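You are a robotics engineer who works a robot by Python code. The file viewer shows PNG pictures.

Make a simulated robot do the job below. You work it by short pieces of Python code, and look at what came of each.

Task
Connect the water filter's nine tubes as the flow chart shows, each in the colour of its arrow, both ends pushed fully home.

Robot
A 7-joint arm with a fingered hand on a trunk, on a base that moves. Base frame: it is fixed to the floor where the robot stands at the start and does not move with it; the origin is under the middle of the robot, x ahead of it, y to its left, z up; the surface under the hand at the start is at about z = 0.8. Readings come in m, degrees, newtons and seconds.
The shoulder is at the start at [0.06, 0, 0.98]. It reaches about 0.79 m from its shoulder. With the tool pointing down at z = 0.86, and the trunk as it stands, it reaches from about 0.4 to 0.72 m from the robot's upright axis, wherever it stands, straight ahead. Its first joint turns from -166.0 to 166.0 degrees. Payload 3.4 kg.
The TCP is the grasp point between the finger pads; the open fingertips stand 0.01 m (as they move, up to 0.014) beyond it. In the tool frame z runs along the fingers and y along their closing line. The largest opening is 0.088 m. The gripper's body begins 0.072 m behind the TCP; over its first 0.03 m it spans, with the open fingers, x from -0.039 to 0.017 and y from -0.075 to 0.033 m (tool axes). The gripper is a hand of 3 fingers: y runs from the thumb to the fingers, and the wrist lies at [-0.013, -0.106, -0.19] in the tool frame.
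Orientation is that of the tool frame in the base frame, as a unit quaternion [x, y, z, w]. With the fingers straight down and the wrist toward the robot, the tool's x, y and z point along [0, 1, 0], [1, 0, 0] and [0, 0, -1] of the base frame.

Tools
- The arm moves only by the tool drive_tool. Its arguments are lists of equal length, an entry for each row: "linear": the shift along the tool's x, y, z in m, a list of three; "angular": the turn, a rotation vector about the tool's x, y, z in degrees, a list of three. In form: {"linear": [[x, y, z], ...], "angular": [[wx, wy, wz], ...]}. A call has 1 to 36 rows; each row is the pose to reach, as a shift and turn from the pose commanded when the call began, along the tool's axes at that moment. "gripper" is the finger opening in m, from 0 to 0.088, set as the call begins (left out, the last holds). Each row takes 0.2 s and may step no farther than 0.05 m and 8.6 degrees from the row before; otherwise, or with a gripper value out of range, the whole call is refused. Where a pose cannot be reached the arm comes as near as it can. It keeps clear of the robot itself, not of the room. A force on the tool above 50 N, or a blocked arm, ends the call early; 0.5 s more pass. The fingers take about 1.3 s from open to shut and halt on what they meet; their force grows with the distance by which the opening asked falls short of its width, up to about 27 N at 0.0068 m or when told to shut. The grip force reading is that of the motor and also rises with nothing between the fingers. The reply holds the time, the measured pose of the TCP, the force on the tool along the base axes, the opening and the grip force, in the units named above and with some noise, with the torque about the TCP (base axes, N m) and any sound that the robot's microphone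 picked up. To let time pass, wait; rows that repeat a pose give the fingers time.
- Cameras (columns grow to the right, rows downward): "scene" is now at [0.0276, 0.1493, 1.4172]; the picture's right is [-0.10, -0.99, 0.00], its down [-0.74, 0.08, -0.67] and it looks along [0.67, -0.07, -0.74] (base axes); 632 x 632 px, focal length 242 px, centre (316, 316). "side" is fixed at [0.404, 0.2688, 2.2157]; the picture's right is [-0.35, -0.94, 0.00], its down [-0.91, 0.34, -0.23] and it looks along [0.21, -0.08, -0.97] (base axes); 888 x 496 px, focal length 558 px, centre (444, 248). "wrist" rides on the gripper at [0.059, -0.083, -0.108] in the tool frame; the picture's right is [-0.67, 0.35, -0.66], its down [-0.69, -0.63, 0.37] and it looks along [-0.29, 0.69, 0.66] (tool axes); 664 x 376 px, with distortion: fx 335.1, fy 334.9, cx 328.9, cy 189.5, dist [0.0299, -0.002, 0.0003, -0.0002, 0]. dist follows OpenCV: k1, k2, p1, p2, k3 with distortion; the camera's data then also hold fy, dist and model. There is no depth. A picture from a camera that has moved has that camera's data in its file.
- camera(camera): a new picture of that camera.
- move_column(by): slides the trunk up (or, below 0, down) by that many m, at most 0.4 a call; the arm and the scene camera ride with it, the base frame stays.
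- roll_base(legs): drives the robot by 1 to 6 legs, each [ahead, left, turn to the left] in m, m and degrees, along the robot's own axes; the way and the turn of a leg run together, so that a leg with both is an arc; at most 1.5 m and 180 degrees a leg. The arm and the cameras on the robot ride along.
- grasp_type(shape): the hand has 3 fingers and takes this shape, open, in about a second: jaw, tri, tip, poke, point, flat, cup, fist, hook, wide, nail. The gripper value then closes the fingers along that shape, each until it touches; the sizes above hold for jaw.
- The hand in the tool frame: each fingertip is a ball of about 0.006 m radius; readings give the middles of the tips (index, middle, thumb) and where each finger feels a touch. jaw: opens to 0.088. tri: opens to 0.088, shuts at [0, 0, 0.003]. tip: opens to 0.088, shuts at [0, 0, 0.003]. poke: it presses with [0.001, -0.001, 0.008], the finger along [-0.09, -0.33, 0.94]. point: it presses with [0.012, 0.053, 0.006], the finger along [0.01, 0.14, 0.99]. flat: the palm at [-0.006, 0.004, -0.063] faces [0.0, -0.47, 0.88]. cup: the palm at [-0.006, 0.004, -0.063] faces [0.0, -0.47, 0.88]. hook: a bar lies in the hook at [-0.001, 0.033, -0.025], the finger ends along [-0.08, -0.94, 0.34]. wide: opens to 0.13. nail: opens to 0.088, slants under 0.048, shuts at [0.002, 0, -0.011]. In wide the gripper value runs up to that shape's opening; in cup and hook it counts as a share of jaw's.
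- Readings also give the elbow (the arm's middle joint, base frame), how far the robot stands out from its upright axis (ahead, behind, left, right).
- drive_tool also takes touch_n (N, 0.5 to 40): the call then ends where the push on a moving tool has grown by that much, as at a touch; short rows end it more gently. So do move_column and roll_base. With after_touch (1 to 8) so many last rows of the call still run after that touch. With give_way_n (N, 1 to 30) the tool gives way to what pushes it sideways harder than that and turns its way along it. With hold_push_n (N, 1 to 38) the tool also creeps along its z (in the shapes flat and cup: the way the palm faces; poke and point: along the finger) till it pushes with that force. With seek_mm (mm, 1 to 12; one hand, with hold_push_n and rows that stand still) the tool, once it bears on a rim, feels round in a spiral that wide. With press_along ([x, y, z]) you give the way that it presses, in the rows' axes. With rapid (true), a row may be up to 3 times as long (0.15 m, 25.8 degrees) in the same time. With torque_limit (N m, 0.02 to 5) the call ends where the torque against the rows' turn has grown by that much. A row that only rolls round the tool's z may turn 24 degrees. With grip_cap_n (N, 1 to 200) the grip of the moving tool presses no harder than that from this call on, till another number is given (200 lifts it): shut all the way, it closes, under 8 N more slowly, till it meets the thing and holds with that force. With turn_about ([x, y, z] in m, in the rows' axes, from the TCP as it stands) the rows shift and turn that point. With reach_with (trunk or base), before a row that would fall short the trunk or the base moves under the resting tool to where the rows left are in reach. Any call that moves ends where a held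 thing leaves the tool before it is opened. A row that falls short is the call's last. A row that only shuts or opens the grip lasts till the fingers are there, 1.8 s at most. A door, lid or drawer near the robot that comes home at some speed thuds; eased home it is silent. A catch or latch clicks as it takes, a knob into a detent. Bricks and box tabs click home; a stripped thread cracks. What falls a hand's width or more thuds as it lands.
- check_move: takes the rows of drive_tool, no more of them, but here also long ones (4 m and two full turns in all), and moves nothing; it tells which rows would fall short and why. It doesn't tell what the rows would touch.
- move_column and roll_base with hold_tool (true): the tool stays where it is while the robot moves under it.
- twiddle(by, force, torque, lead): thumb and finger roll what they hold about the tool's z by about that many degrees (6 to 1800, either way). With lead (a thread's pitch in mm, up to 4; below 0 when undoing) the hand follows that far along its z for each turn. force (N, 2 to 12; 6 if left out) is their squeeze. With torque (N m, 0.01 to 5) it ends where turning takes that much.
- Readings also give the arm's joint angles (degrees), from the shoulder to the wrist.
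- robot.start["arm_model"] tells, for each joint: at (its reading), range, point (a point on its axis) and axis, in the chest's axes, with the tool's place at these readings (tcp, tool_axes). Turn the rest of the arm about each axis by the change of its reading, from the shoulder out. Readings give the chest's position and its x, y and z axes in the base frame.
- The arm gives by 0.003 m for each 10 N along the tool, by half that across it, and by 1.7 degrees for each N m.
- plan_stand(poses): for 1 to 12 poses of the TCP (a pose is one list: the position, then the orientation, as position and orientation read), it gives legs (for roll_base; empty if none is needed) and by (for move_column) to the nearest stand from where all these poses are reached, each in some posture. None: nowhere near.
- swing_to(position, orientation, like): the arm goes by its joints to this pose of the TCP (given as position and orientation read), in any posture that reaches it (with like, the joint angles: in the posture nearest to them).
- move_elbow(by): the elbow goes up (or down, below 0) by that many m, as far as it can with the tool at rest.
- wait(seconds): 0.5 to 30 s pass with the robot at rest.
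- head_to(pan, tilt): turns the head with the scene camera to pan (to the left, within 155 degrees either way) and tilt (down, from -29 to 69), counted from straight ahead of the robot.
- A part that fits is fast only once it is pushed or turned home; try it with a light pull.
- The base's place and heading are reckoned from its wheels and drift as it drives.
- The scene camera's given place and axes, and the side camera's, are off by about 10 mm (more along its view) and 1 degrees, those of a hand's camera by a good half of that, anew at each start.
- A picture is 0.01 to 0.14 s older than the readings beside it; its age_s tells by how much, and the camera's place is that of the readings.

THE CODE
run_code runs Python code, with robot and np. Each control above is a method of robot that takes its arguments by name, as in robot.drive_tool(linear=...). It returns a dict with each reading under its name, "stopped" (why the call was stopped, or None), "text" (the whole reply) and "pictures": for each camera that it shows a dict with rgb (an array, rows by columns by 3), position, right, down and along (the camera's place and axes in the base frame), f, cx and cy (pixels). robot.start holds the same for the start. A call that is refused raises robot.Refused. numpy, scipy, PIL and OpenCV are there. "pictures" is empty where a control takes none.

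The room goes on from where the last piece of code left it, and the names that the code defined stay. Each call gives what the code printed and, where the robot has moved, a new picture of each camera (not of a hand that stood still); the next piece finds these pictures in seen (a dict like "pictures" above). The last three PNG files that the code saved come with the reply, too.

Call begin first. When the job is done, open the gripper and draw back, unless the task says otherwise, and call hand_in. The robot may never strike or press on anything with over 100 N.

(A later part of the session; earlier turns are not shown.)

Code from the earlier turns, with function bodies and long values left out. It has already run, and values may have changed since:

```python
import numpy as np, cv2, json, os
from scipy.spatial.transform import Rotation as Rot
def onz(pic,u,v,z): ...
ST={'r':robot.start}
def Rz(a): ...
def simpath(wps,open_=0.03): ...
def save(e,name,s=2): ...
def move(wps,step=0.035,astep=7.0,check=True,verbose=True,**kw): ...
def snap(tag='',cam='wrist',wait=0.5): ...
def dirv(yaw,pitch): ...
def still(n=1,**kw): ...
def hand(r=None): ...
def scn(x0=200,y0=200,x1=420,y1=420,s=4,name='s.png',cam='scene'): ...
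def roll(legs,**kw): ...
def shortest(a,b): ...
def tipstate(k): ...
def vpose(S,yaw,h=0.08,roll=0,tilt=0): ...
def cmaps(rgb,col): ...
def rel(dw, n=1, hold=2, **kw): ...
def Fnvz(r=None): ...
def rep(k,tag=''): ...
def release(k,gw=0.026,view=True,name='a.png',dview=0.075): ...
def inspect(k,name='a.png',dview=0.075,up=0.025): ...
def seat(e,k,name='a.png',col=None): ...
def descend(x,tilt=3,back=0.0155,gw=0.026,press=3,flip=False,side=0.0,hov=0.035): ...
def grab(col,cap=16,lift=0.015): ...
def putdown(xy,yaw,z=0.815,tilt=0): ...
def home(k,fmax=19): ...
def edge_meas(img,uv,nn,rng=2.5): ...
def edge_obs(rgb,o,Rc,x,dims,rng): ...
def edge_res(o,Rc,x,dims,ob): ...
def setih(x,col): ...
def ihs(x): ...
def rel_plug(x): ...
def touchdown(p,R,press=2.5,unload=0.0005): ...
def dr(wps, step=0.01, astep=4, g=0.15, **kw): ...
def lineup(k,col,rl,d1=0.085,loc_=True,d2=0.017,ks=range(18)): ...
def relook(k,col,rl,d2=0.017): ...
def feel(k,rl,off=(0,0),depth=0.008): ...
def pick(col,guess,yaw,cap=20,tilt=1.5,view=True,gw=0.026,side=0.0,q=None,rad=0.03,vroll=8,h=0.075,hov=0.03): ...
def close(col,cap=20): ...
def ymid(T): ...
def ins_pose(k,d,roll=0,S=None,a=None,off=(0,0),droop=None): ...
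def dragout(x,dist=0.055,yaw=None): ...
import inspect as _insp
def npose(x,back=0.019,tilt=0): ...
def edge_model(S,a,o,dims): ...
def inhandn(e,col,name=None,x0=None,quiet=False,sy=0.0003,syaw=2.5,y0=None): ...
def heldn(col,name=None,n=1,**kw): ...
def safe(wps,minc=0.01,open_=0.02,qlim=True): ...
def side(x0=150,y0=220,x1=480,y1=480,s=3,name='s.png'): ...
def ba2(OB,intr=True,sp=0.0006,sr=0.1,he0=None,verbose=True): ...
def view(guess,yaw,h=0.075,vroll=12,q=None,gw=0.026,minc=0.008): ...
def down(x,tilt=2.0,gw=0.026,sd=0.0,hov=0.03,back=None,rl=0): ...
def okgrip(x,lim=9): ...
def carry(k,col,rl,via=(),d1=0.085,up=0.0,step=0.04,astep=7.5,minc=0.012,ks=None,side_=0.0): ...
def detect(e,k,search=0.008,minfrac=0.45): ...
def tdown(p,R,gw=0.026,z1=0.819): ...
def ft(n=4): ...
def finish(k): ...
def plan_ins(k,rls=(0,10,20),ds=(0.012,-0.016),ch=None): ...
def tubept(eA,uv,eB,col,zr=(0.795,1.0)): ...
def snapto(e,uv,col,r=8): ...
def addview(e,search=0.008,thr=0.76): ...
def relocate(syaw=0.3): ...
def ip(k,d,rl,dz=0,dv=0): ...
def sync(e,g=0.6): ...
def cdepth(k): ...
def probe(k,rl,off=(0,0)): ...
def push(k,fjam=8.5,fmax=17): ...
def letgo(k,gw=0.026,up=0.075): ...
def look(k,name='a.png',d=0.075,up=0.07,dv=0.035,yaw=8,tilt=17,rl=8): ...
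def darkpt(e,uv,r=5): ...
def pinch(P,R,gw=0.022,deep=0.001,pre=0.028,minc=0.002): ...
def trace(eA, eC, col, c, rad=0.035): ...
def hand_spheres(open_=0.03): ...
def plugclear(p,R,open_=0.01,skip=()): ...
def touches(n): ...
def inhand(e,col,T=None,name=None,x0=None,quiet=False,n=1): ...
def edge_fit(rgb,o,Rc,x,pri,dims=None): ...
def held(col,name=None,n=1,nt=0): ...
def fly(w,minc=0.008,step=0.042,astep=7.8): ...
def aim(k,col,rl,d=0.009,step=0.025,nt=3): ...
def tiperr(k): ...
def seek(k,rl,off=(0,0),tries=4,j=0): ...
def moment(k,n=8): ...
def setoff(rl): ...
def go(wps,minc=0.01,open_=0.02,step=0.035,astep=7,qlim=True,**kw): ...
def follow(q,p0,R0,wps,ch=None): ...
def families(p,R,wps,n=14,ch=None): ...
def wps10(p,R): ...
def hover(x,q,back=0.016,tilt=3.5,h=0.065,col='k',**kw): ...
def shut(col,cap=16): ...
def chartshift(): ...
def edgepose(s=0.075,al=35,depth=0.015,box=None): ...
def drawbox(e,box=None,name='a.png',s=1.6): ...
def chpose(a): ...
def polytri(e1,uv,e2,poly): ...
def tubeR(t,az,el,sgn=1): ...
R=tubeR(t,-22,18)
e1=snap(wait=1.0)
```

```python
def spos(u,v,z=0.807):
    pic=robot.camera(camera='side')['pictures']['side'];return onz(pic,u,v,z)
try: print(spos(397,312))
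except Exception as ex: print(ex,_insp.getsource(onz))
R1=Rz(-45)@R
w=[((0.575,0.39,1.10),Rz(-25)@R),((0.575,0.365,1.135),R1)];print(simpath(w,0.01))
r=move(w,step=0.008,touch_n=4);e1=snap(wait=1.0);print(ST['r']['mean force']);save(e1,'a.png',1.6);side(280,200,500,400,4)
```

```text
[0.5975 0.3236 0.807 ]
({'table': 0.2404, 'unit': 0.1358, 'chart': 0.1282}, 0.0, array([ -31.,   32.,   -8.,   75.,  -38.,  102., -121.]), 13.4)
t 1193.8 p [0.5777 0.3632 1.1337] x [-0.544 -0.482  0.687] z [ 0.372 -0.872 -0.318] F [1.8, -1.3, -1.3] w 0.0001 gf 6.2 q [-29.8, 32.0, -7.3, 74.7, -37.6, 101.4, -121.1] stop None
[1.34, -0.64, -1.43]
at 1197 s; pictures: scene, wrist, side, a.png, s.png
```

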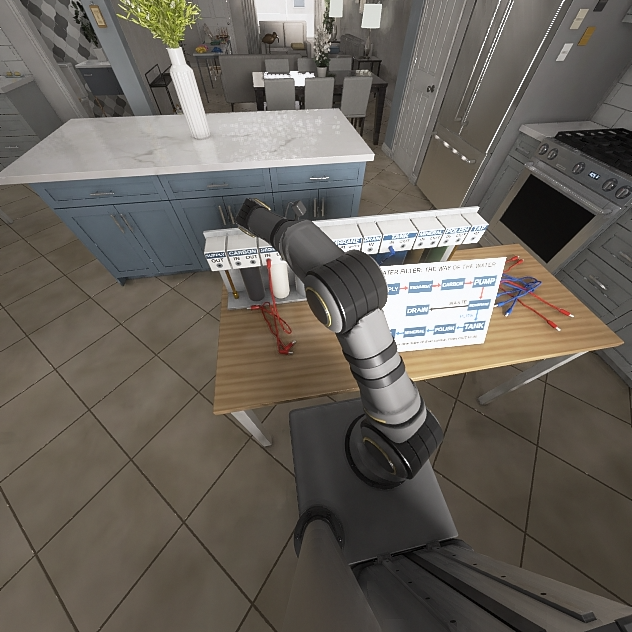

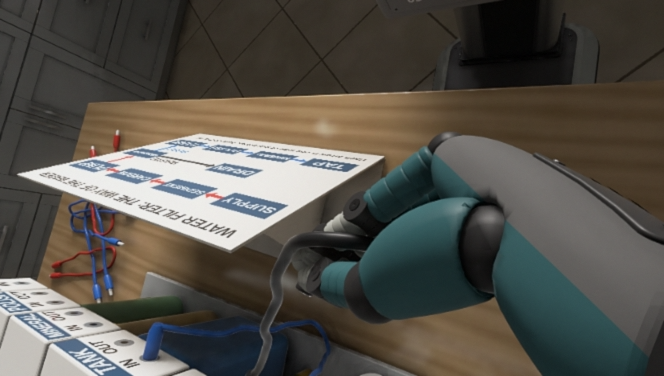

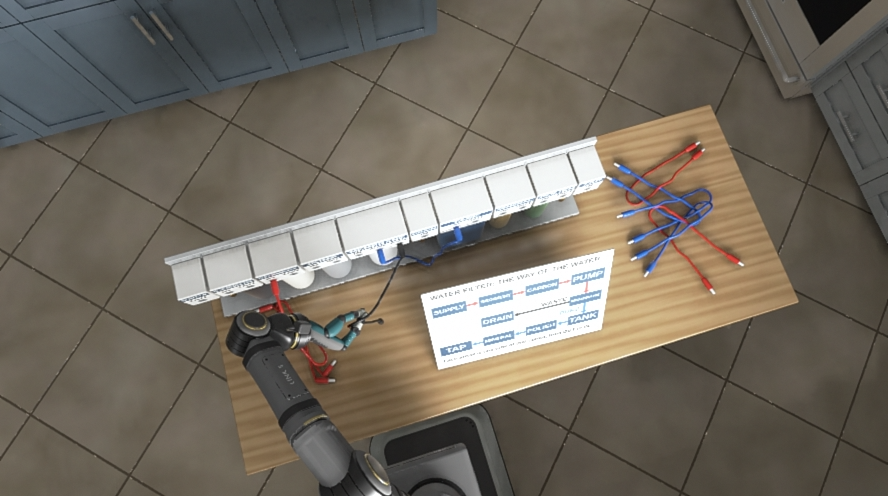

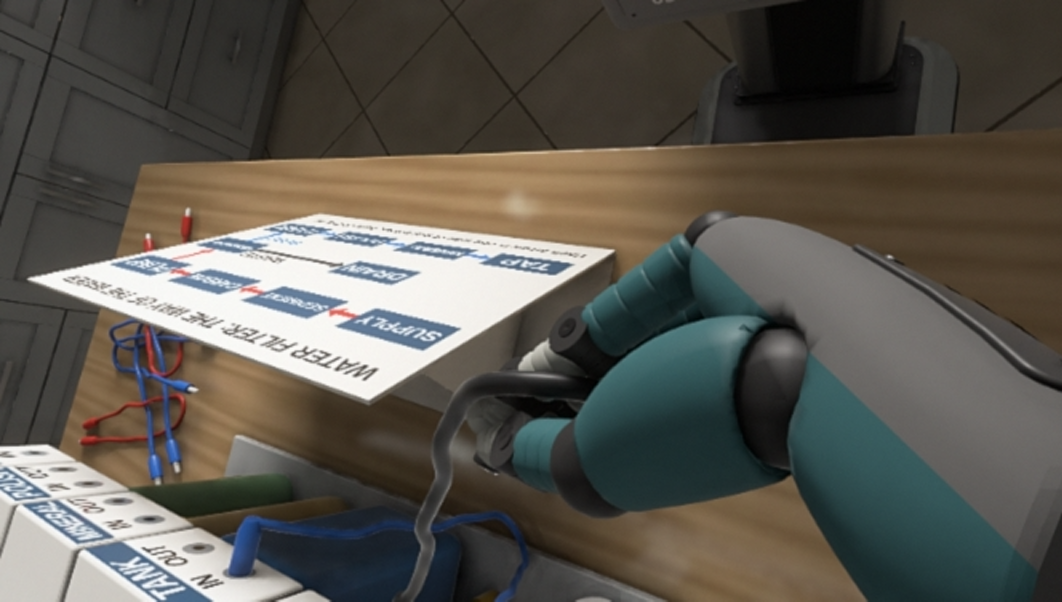

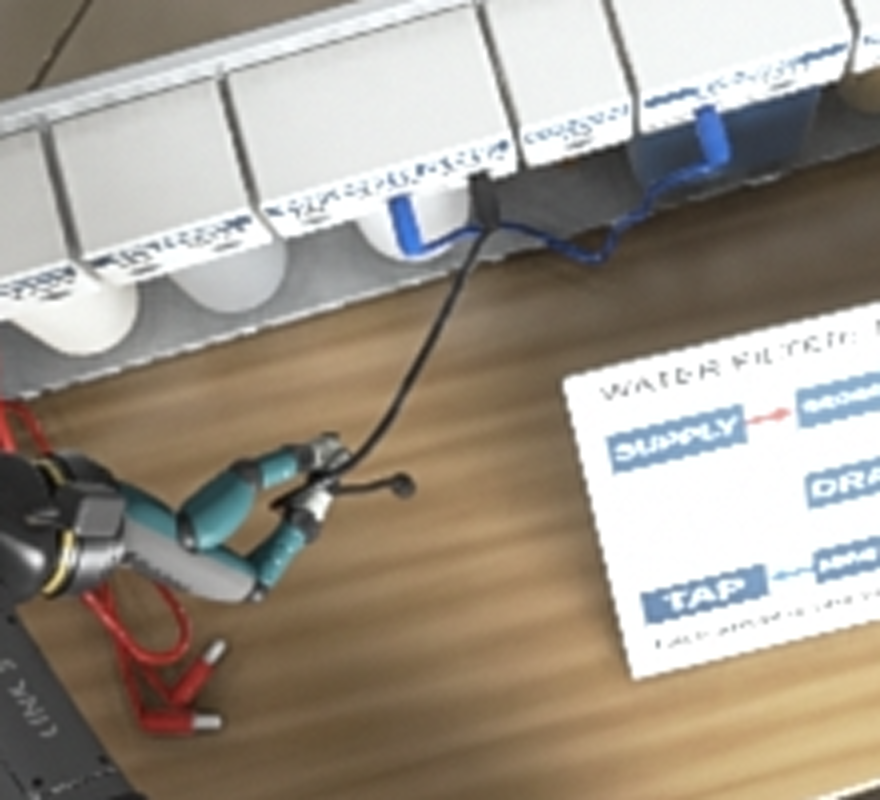

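```python
w=[((0.555,0.375,1.118),R1),((0.555,0.375,1.10),R1),((0.60,0.335,1.085),R1),((0.63,0.30,1.05),R1)];print(simpath(w,0.01))
r=move(w,step=0.008,touch_n=4);e1=snap(wait=0.5);print(ST['r']['mean force']);side(280,200,500,400,4)
```

```text
({'table': 0.2309, 'unit': 0.0588, 'chart': 0.0547}, 0.0, array([ -22.,   45.,   -9.,   69.,  -39.,   89., -123.]), 14.5)
t 1206.7 p [0.6293 0.3001 1.0502] x [-0.544 -0.472  0.693] z [ 0.366 -0.877 -0.31 ] F [-1.0, 1.3, -0.4] w 0.0001 gf 5.7 q [-21.4, 45.9, -8.7, 68.5, -38.6, 90.2, -122.4] stop None
[-0.25, 0.53, 0.26]
at 1207 s; pictures: scene, wrist, side, s.png
```

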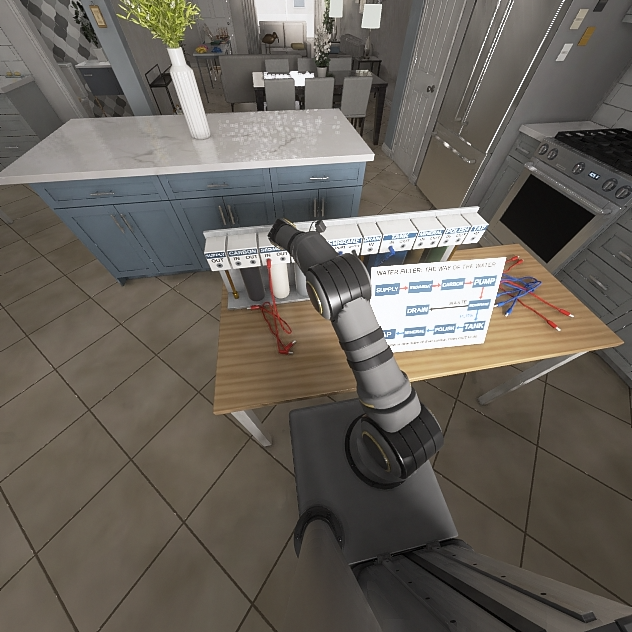

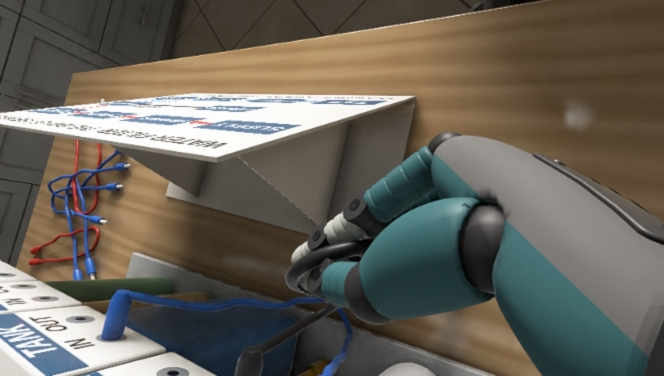

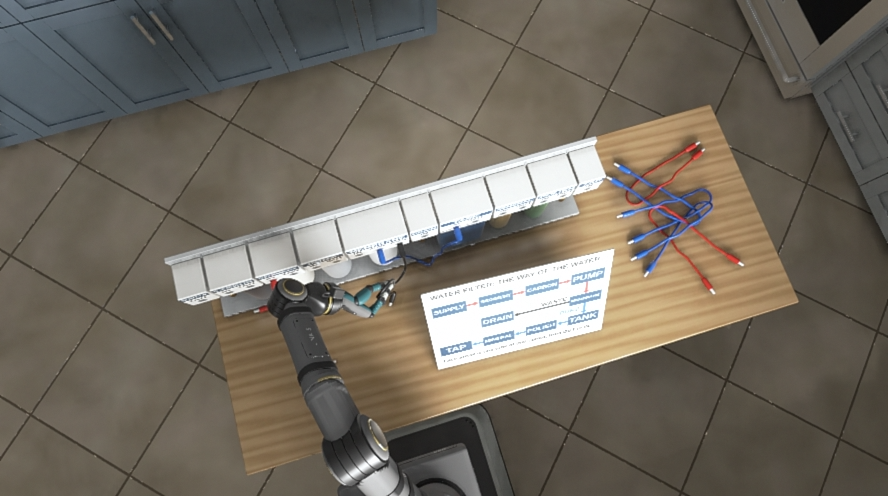

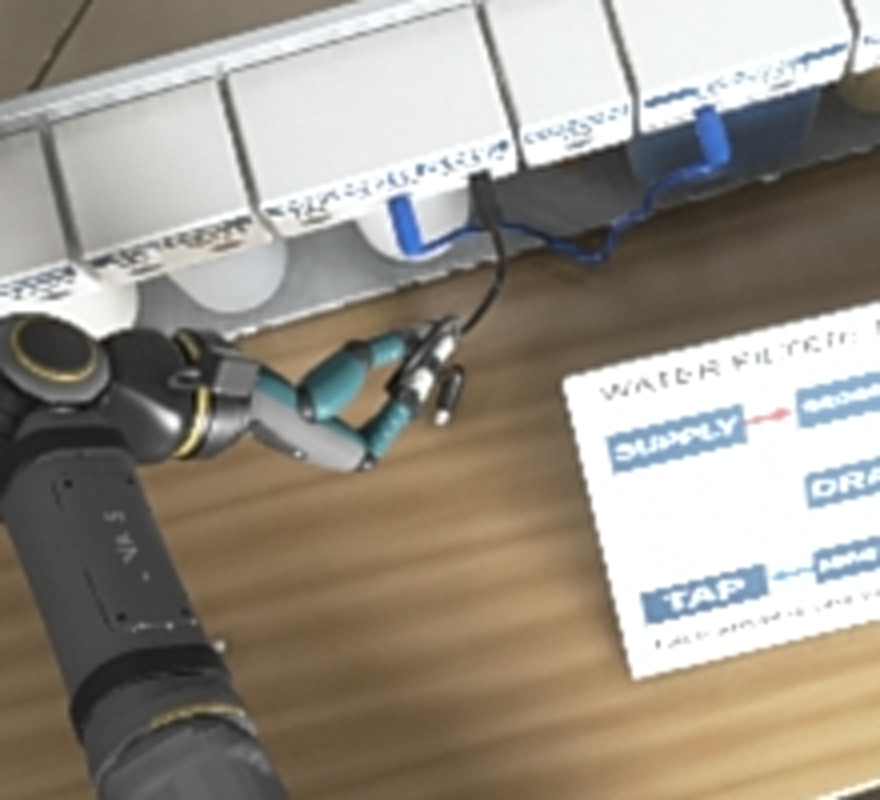

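```python
w=[((0.625,0.305,0.98),R1)];print(simpath(w,0.01))
r=move(w,step=0.008,touch_n=4);e1=snap(wait=0.5);print(ST['r']['mean force']);side(280,200,500,400,4);save(e1,'a.png',1.5)
```

```text
({'table': 0.1609, 'unit': 0.0312, 'chart': 0.0608}, 0.0, array([ -22.,   52.,   -8.,   72.,  -38.,   83., -116.]), 27.5)
t 1210.5 p [0.6244 0.3045 0.9821] x [-0.547 -0.47   0.692] z [ 0.371 -0.878 -0.302] F [-0.9, 0.9, 0.1] w 0.0001 gf 5.6 q [-21.9, 51.5, -8.1, 72.5, -38.7, 83.2, -115.4] stop None
[-0.42, 0.13, 0.23]
at 1211 s; pictures: scene, wrist, side, s.png, a.png
```

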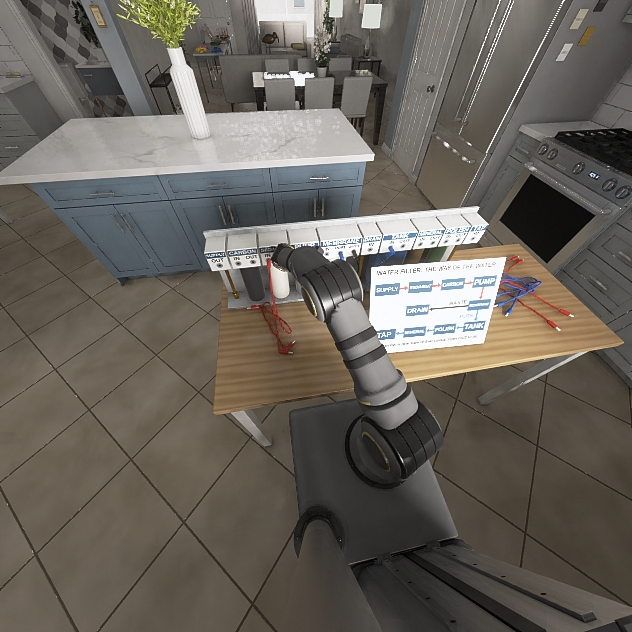

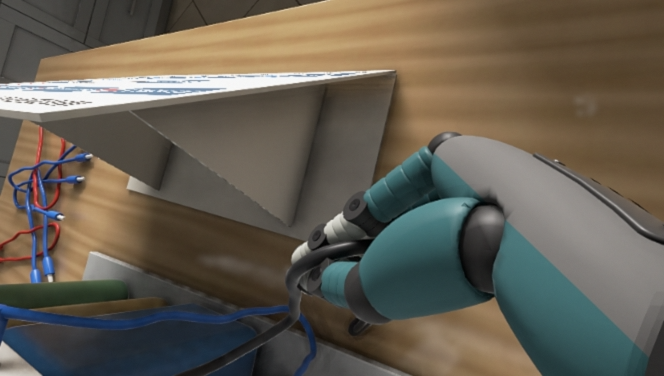

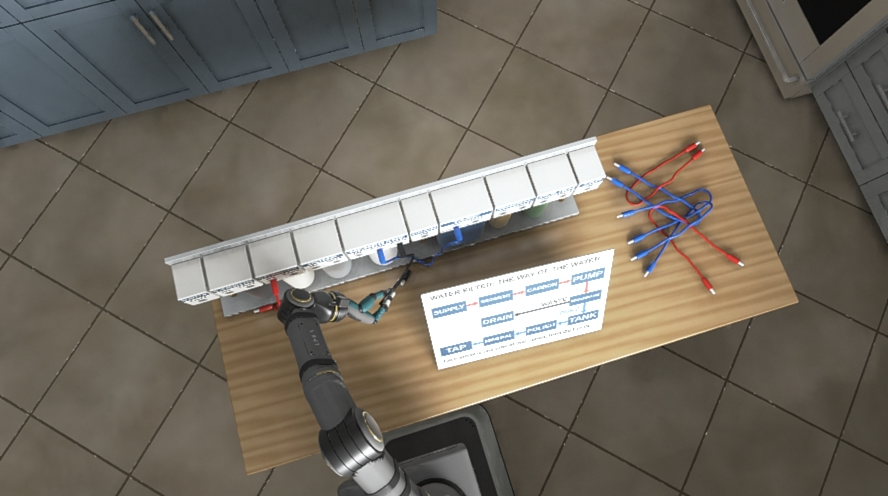

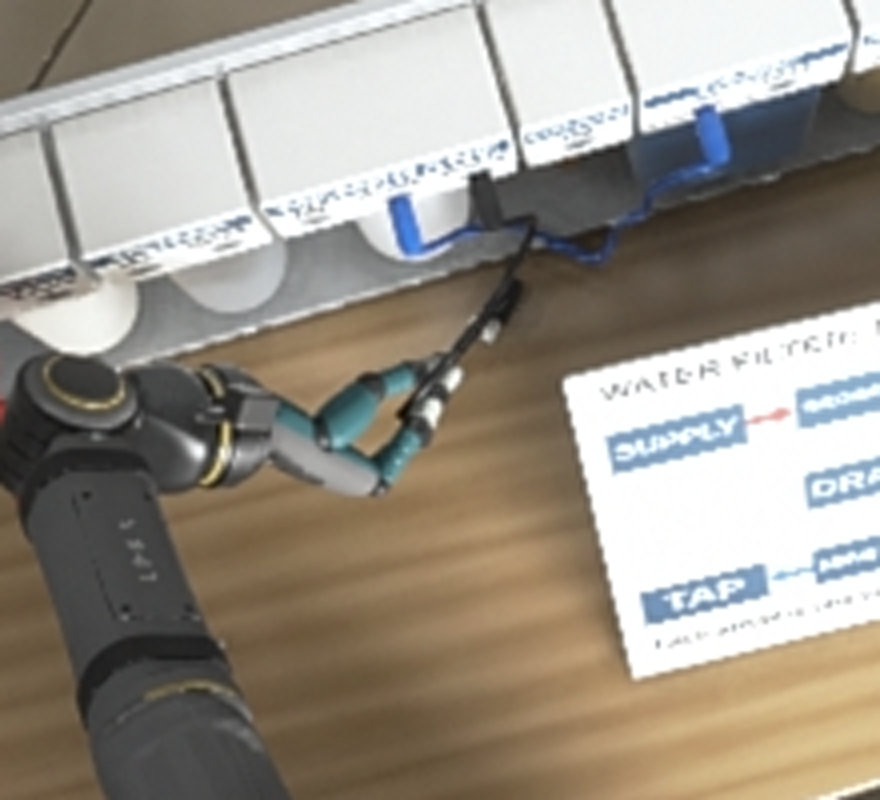

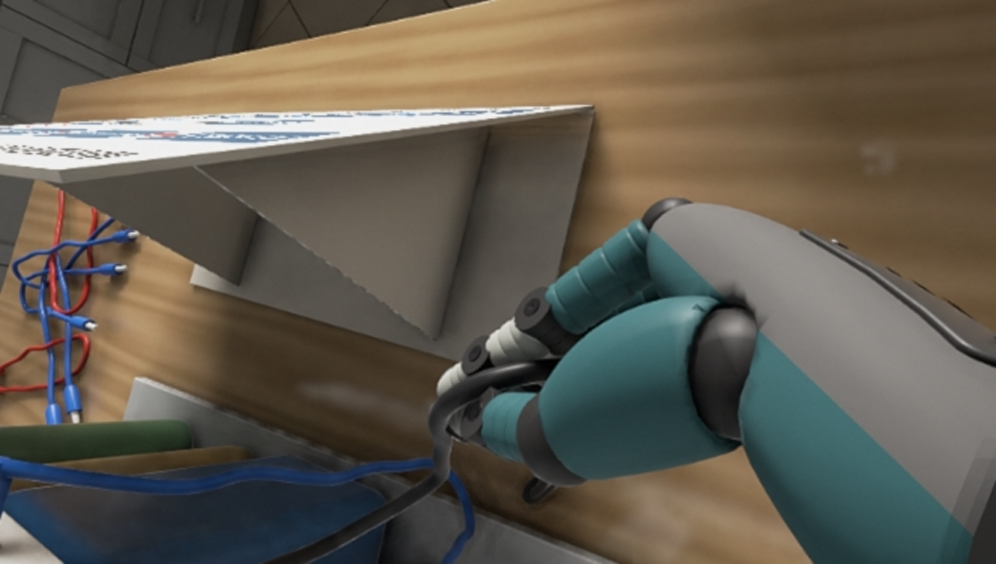

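```python
def rotn(az,a): return Rot.from_rotvec(np.radians(a)*np.cross([0,0,-1.],dirv(az,0))).as_matrix()   # swings 'down' toward az
for az,a,yw in((125,35,0),(125,35,20),(125,35,35),(110,35,20)):
    R2=rotn(az,a)@Rz(yw)@R1
    w=[((0.60,0.34,1.06),R1),((0.60,0.345,1.135),R1),((0.61,0.33,1.135),R2),((0.63,0.29,1.05),R2),((0.63,0.285,0.98),R2)];print(az,a,yw,simpath(w,0.01))
```

```text
125 35 0 ({'table': 0.1673, 'unit': 0.0131, 'chart': 0.0471}, 0.0168, array([ -19.,   62.,  -31.,   48.,    2.,   99., -160.]), 2.0)
125 35 20 ({'table': 0.167, 'unit': 0.0459, 'chart': 0.0432}, 0.0, array([  -6.,   40.,   -2.,   77.,  -20.,   75., -161.]), 8.3)
125 35 35 ({'table': 0.1666, 'unit': 0.0459, 'chart': 0.0349}, 0.0002, array([   9.,   31.,   14.,   91.,  -28.,   61., -166.]), 2.0)
110 35 20 ({'table': 0.1666, 'unit': 0.0459, 'chart': 0.0442}, 0.0, array([  -5.,   35.,   -3.,   84.,  -17.,   66., -158.]), 11.2)
at 1211 s; pictures: none, as the robot has not moved
```

```python
R2=rotn(120,35)@Rz(17)@R1
w=[((0.61,0.33,1.06),R1),((0.60,0.34,1.13),R1),((0.605,0.33,1.135),R2)]
r=move(w,step=0.012,astep=4,touch_n=5);e1=snap(wait=0.7);side(280,200,500,400,4,'a.png')
r=move([((0.62,0.305,1.07),R2)],step=0.008,touch_n=4);e1=snap(wait=0.5);side(280,200,500,400,4)
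```

```text
t 1220.1 p [0.605  0.3303 1.1321] x [-0.208 -0.905  0.371] z [ 0.436 -0.425 -0.793] F [-0.1, 1.0, -0.1] w 0.0001 gf 5.9 q [-9.2, 28.9, 0.6, 65.2, -18.8, 98.5, -159.8] stop None
t 1224.5 p [0.621  0.3041 1.0711] x [-0.21  -0.904  0.373] z [ 0.436 -0.428 -0.792] F [0.3, 0.9, 0.5] w 0.0001 gf 5.8 q [-8.3, 33.2, -2.7, 70.3, -17.7, 88.3, -160.6] stop None
at 1225 s; pictures: scene, wrist, side, a.png, s.png
```

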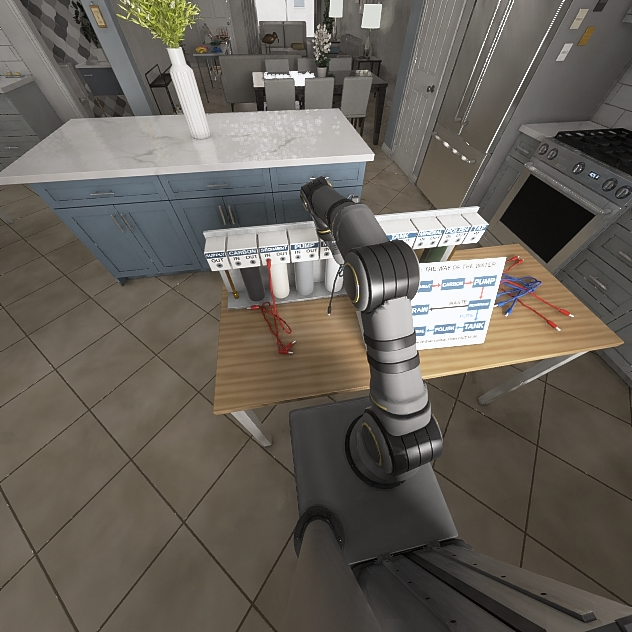

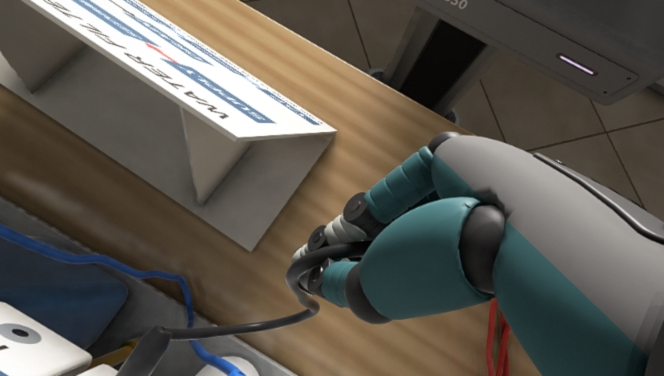

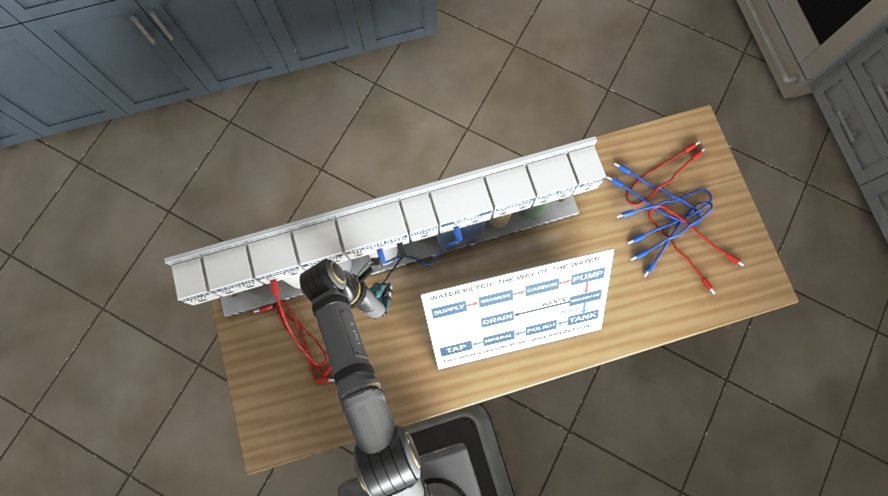

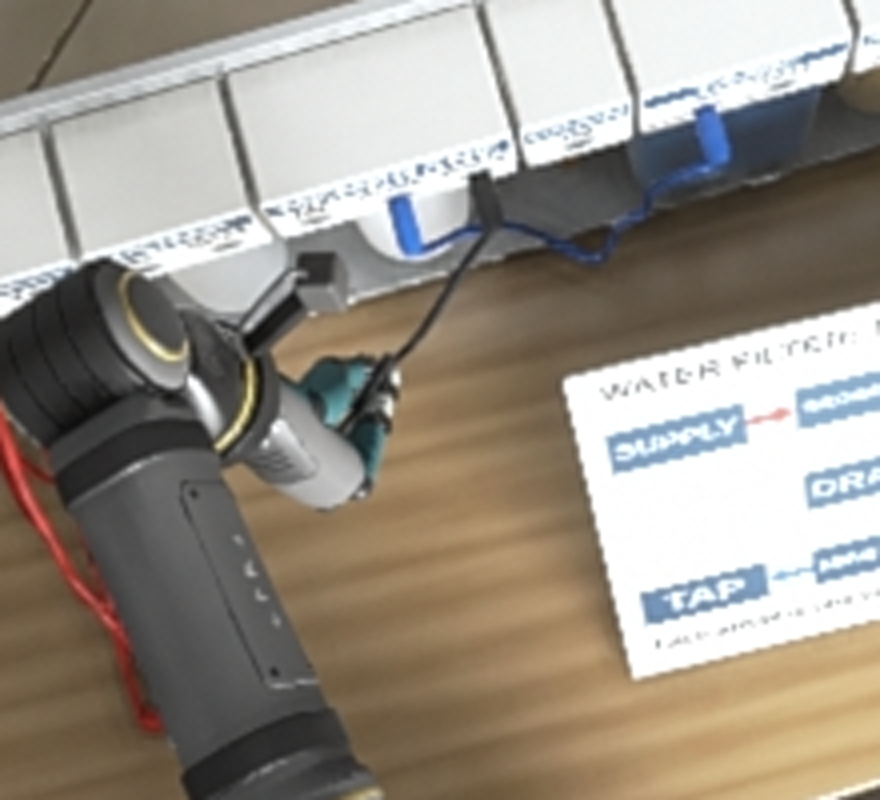

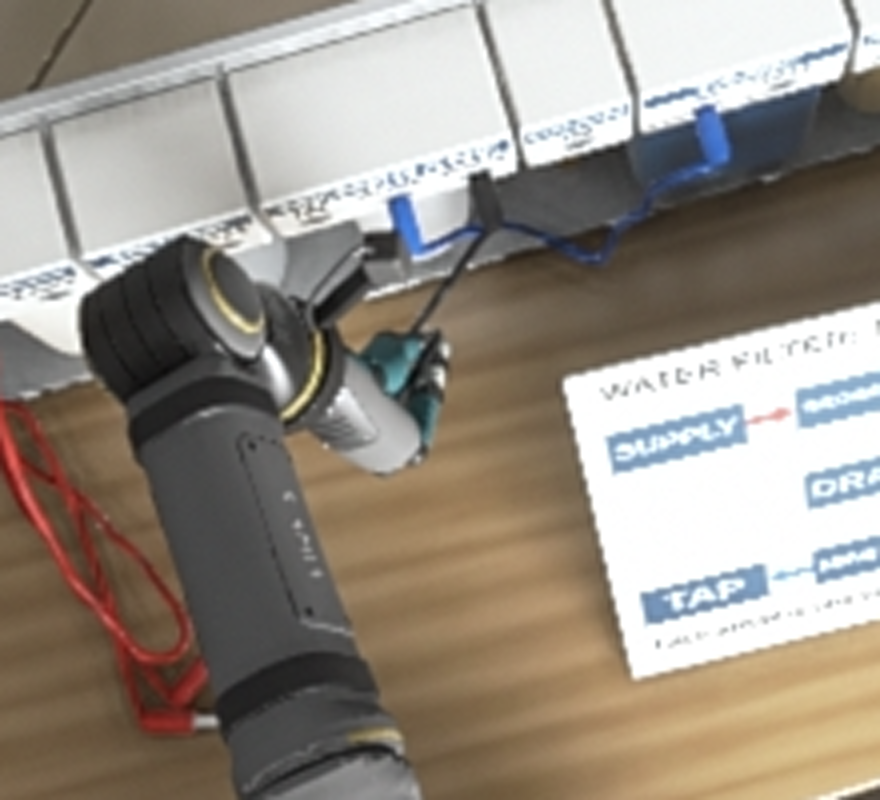

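```python
es=scn(250,220,410,370,6,'a.png');print(onz(es['pic'],329,313,0.807))
r=move([((0.628,0.295,1.02),R2)],step=0.008,touch_n=4);e1=snap(wait=0.5);es=scn(250,220,410,370,6,'s.png')
```

```text
[0.6198 0.3477 0.807 ]
t 1227.9 p [0.6264 0.2957 1.0199] x [-0.21  -0.904  0.373] z [ 0.436 -0.428 -0.792] F [-1.3, 0.0, 0.2] w 0.0001 gf 5.9 q [-7.2, 37.1, -2.6, 73.6, -18.0, 81.2, -159.3] stop None
at 1230 s; pictures: scene, wrist, side, a.png, s.png
```

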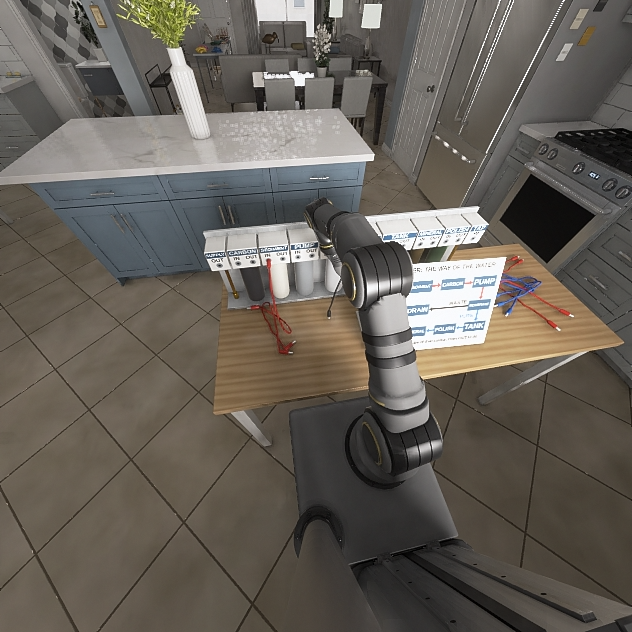

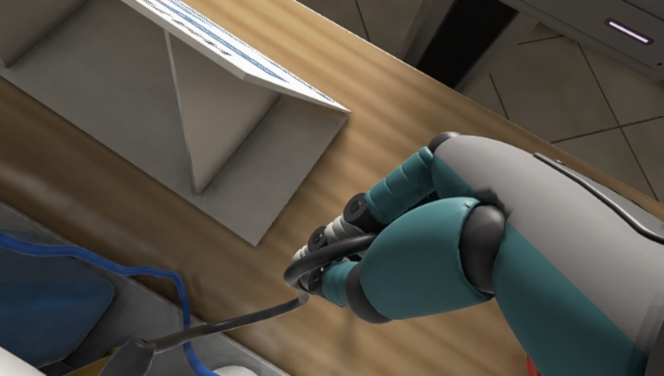

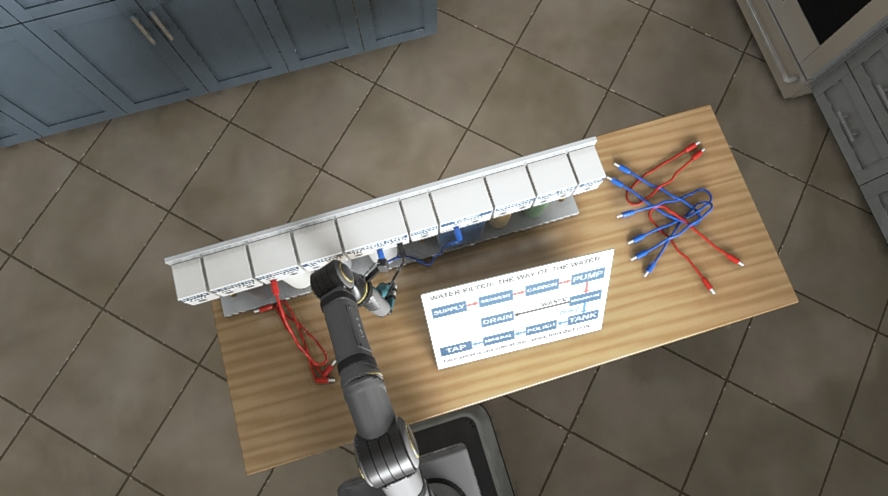

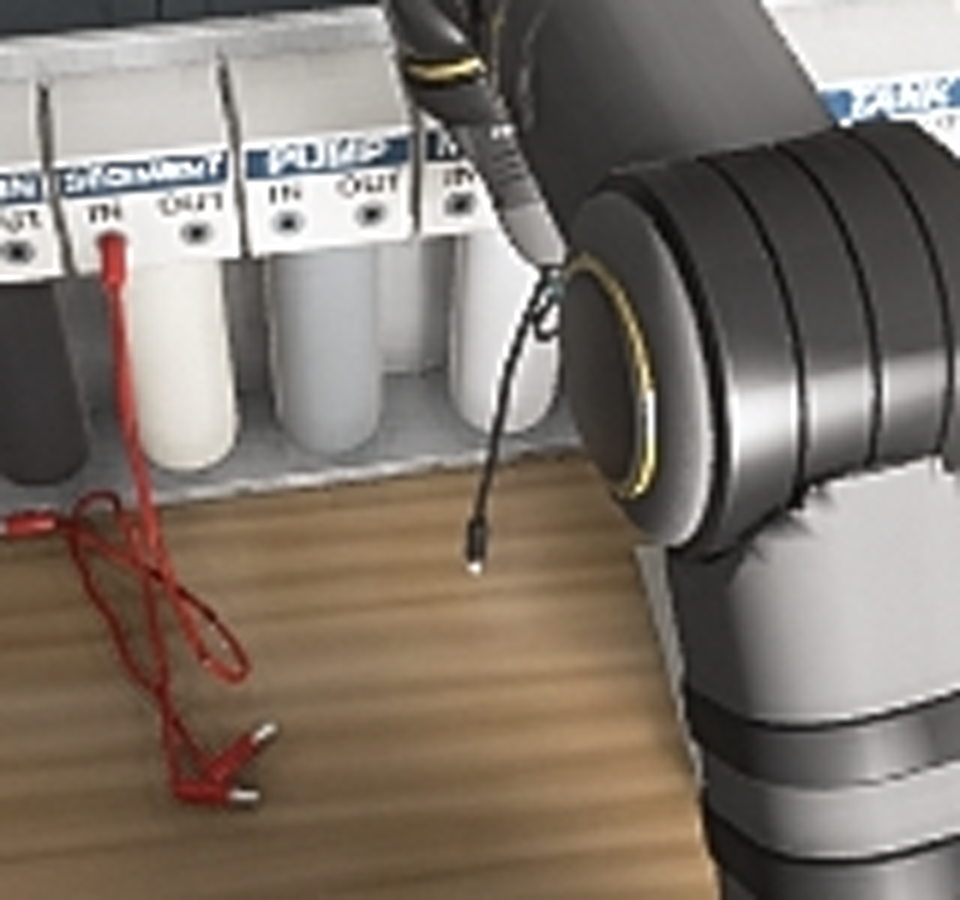

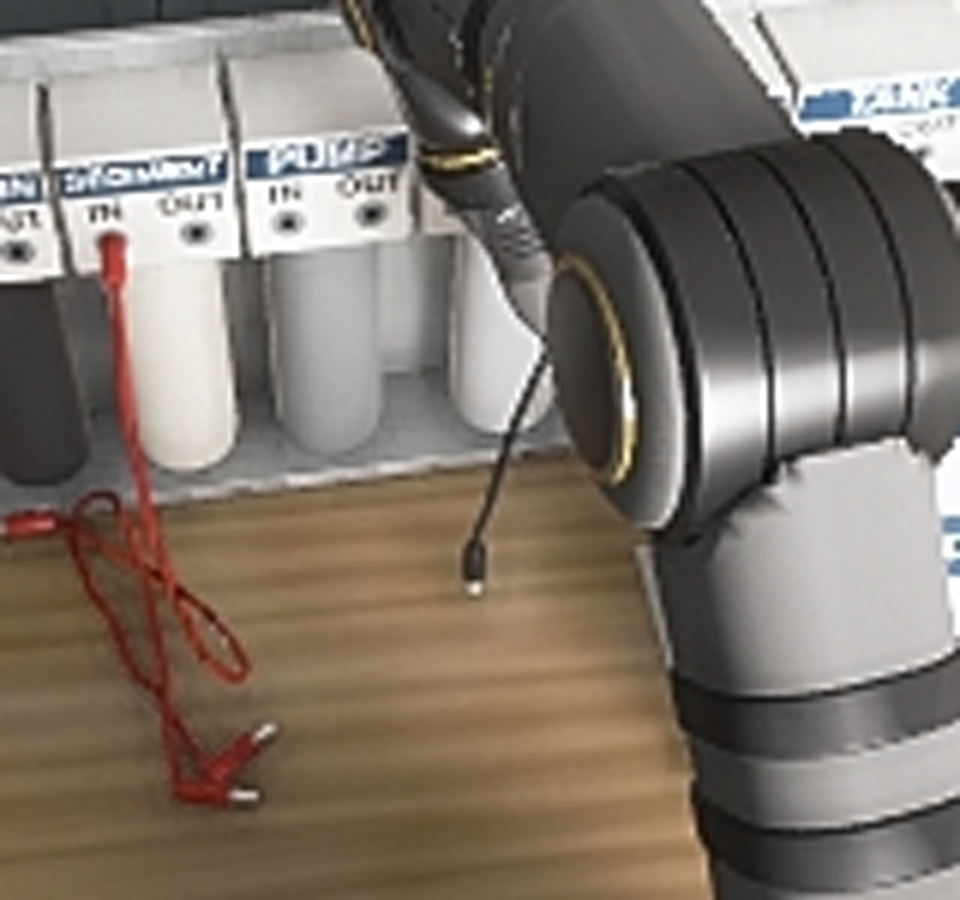

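```python
for pp in ((0.628,0.285,0.98),(0.625,0.28,0.95),(0.615,0.285,0.92)):
    print(plugclear(np.array(pp),R2),simpath([(pp,R2)],0.01))
r=move([((0.625,0.283,0.955),R2)],step=0.008,touch_n=4);e1=snap(wait=0.5);es=scn(250,220,410,370,6,'s.png');save(e1,'a.png',1.5)
```

```text
{} ({'table': 0.1669, 'unit': 0.0563, 'chart': 0.0494}, 0.0, array([  -6.,   40.,   -3.,   76.,  -18.,   75., -158.]), 13.2)
{} ({'table': 0.1369, 'unit': 0.0512, 'chart': 0.0428}, 0.0, array([  -6.,   42.,   -3.,   79.,  -19.,   71., -157.]), 13.4)
{} ({'table': 0.1069, 'unit': 0.0452, 'chart': 0.0273}, 0.0, array([  -7.,   43.,   -3.,   83.,  -19.,   66., -155.]), 13.7)
t 1236.4 p [0.6253 0.2822 0.9556] x [-0.213 -0.903  0.373] z [ 0.447 -0.43  -0.785] F [-0.7, -0.4, 0.1] w 0.0001 gf 6.1 q [-5.8, 41.5, -2.8, 78.8, -19.0, 71.2, -157.2] stop None
at 1239 s; pictures: scene, wrist, side, s.png, a.png
```

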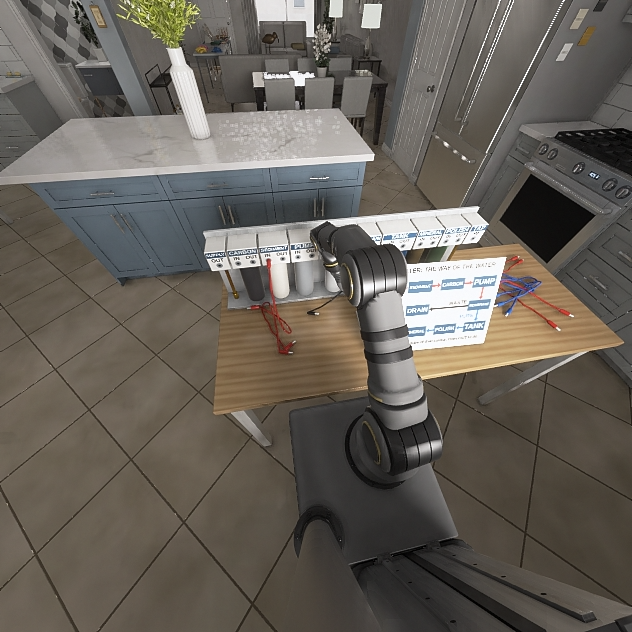

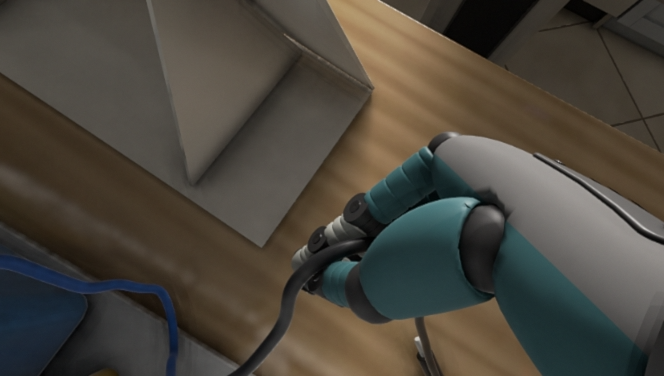

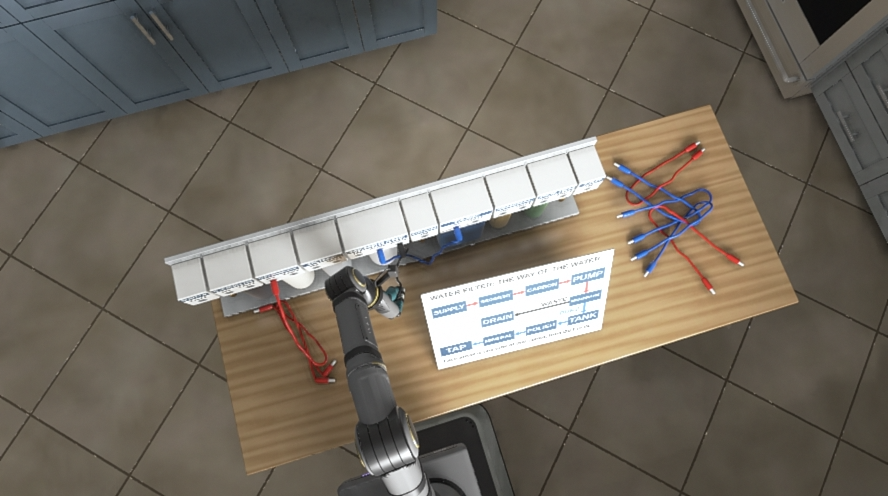

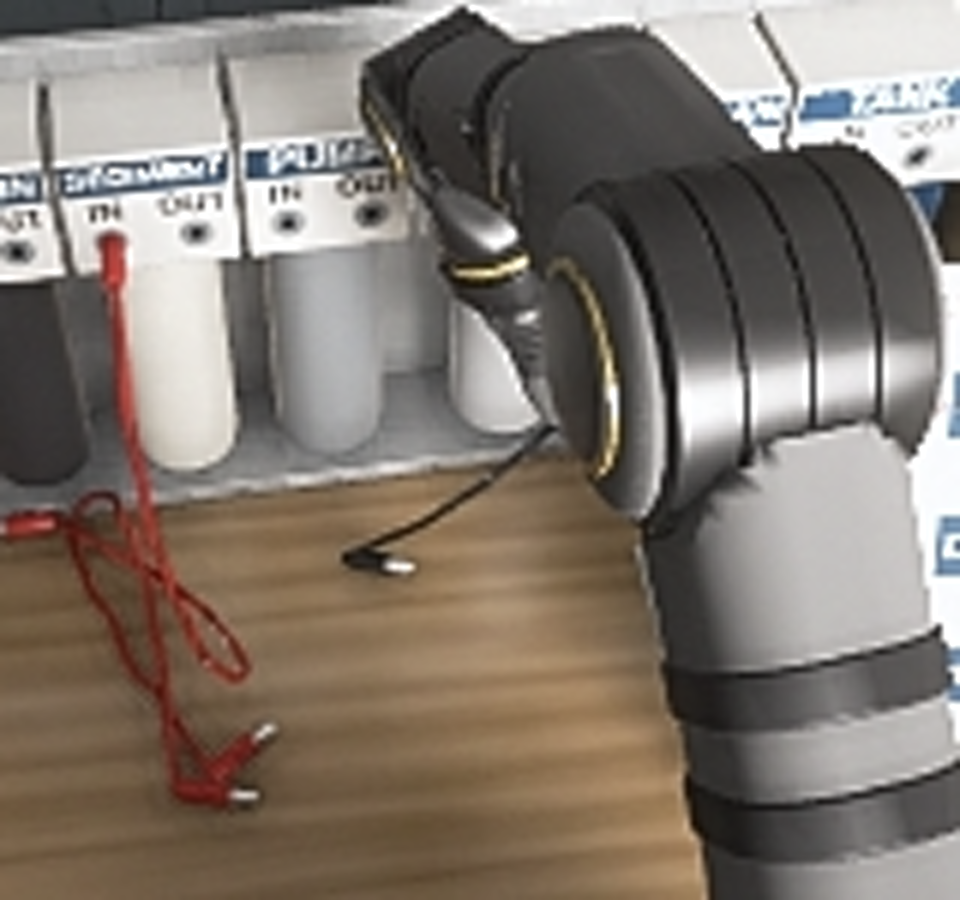

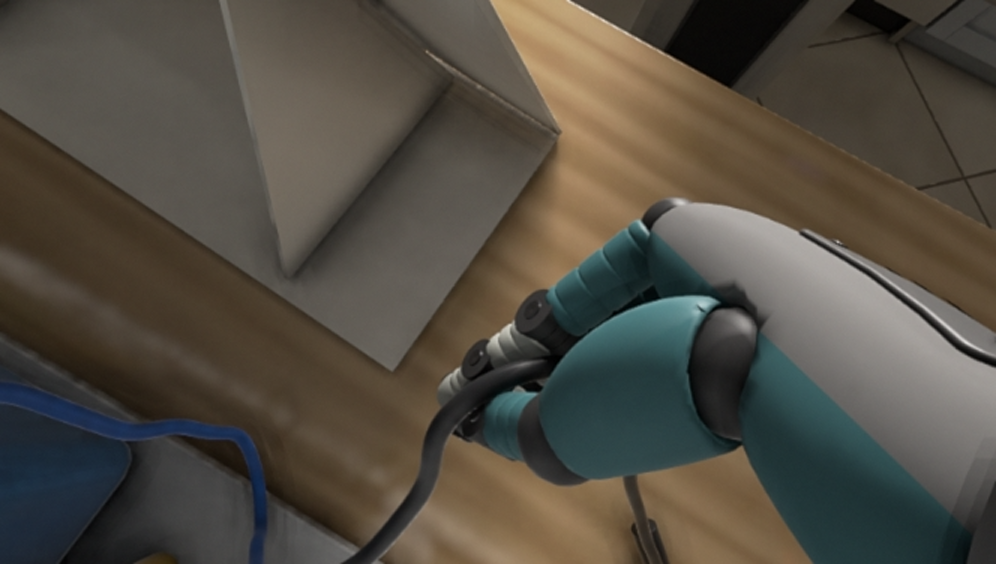

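```python
pp=np.array((0.638,0.272,0.925));print(plugclear(pp,R2,0.03),simpath([(pp,R2)],0.03))
r=move([(pp,R2)],step=0.008,touch_n=4);still(3,gripper=0.03);e1=snap(wait=0.7);es=scn(250,220,410,370,6,'s.png');save(e1,'a.png',1.5)
```

```text
{8: 0.0186} ({'table': 0.1071, 'unit': 0.0271, 'chart': 0.0395}, 0.0, array([  -5.,   48.,   -3.,   74.,  -19.,   70., -158.]), 14.2)
t 1241.7 p [0.6392 0.2728 0.9237] x [-0.217 -0.902  0.373] z [ 0.435 -0.431 -0.79 ] F [-1.9, 0.4, 0.4] w 0.0001 gf 6.2 q [-4.5, 48.2, -2.7, 73.5, -19.0, 70.1, -157.4] stop None
at 1245 s; pictures: scene, wrist, side, s.png, a.png
```

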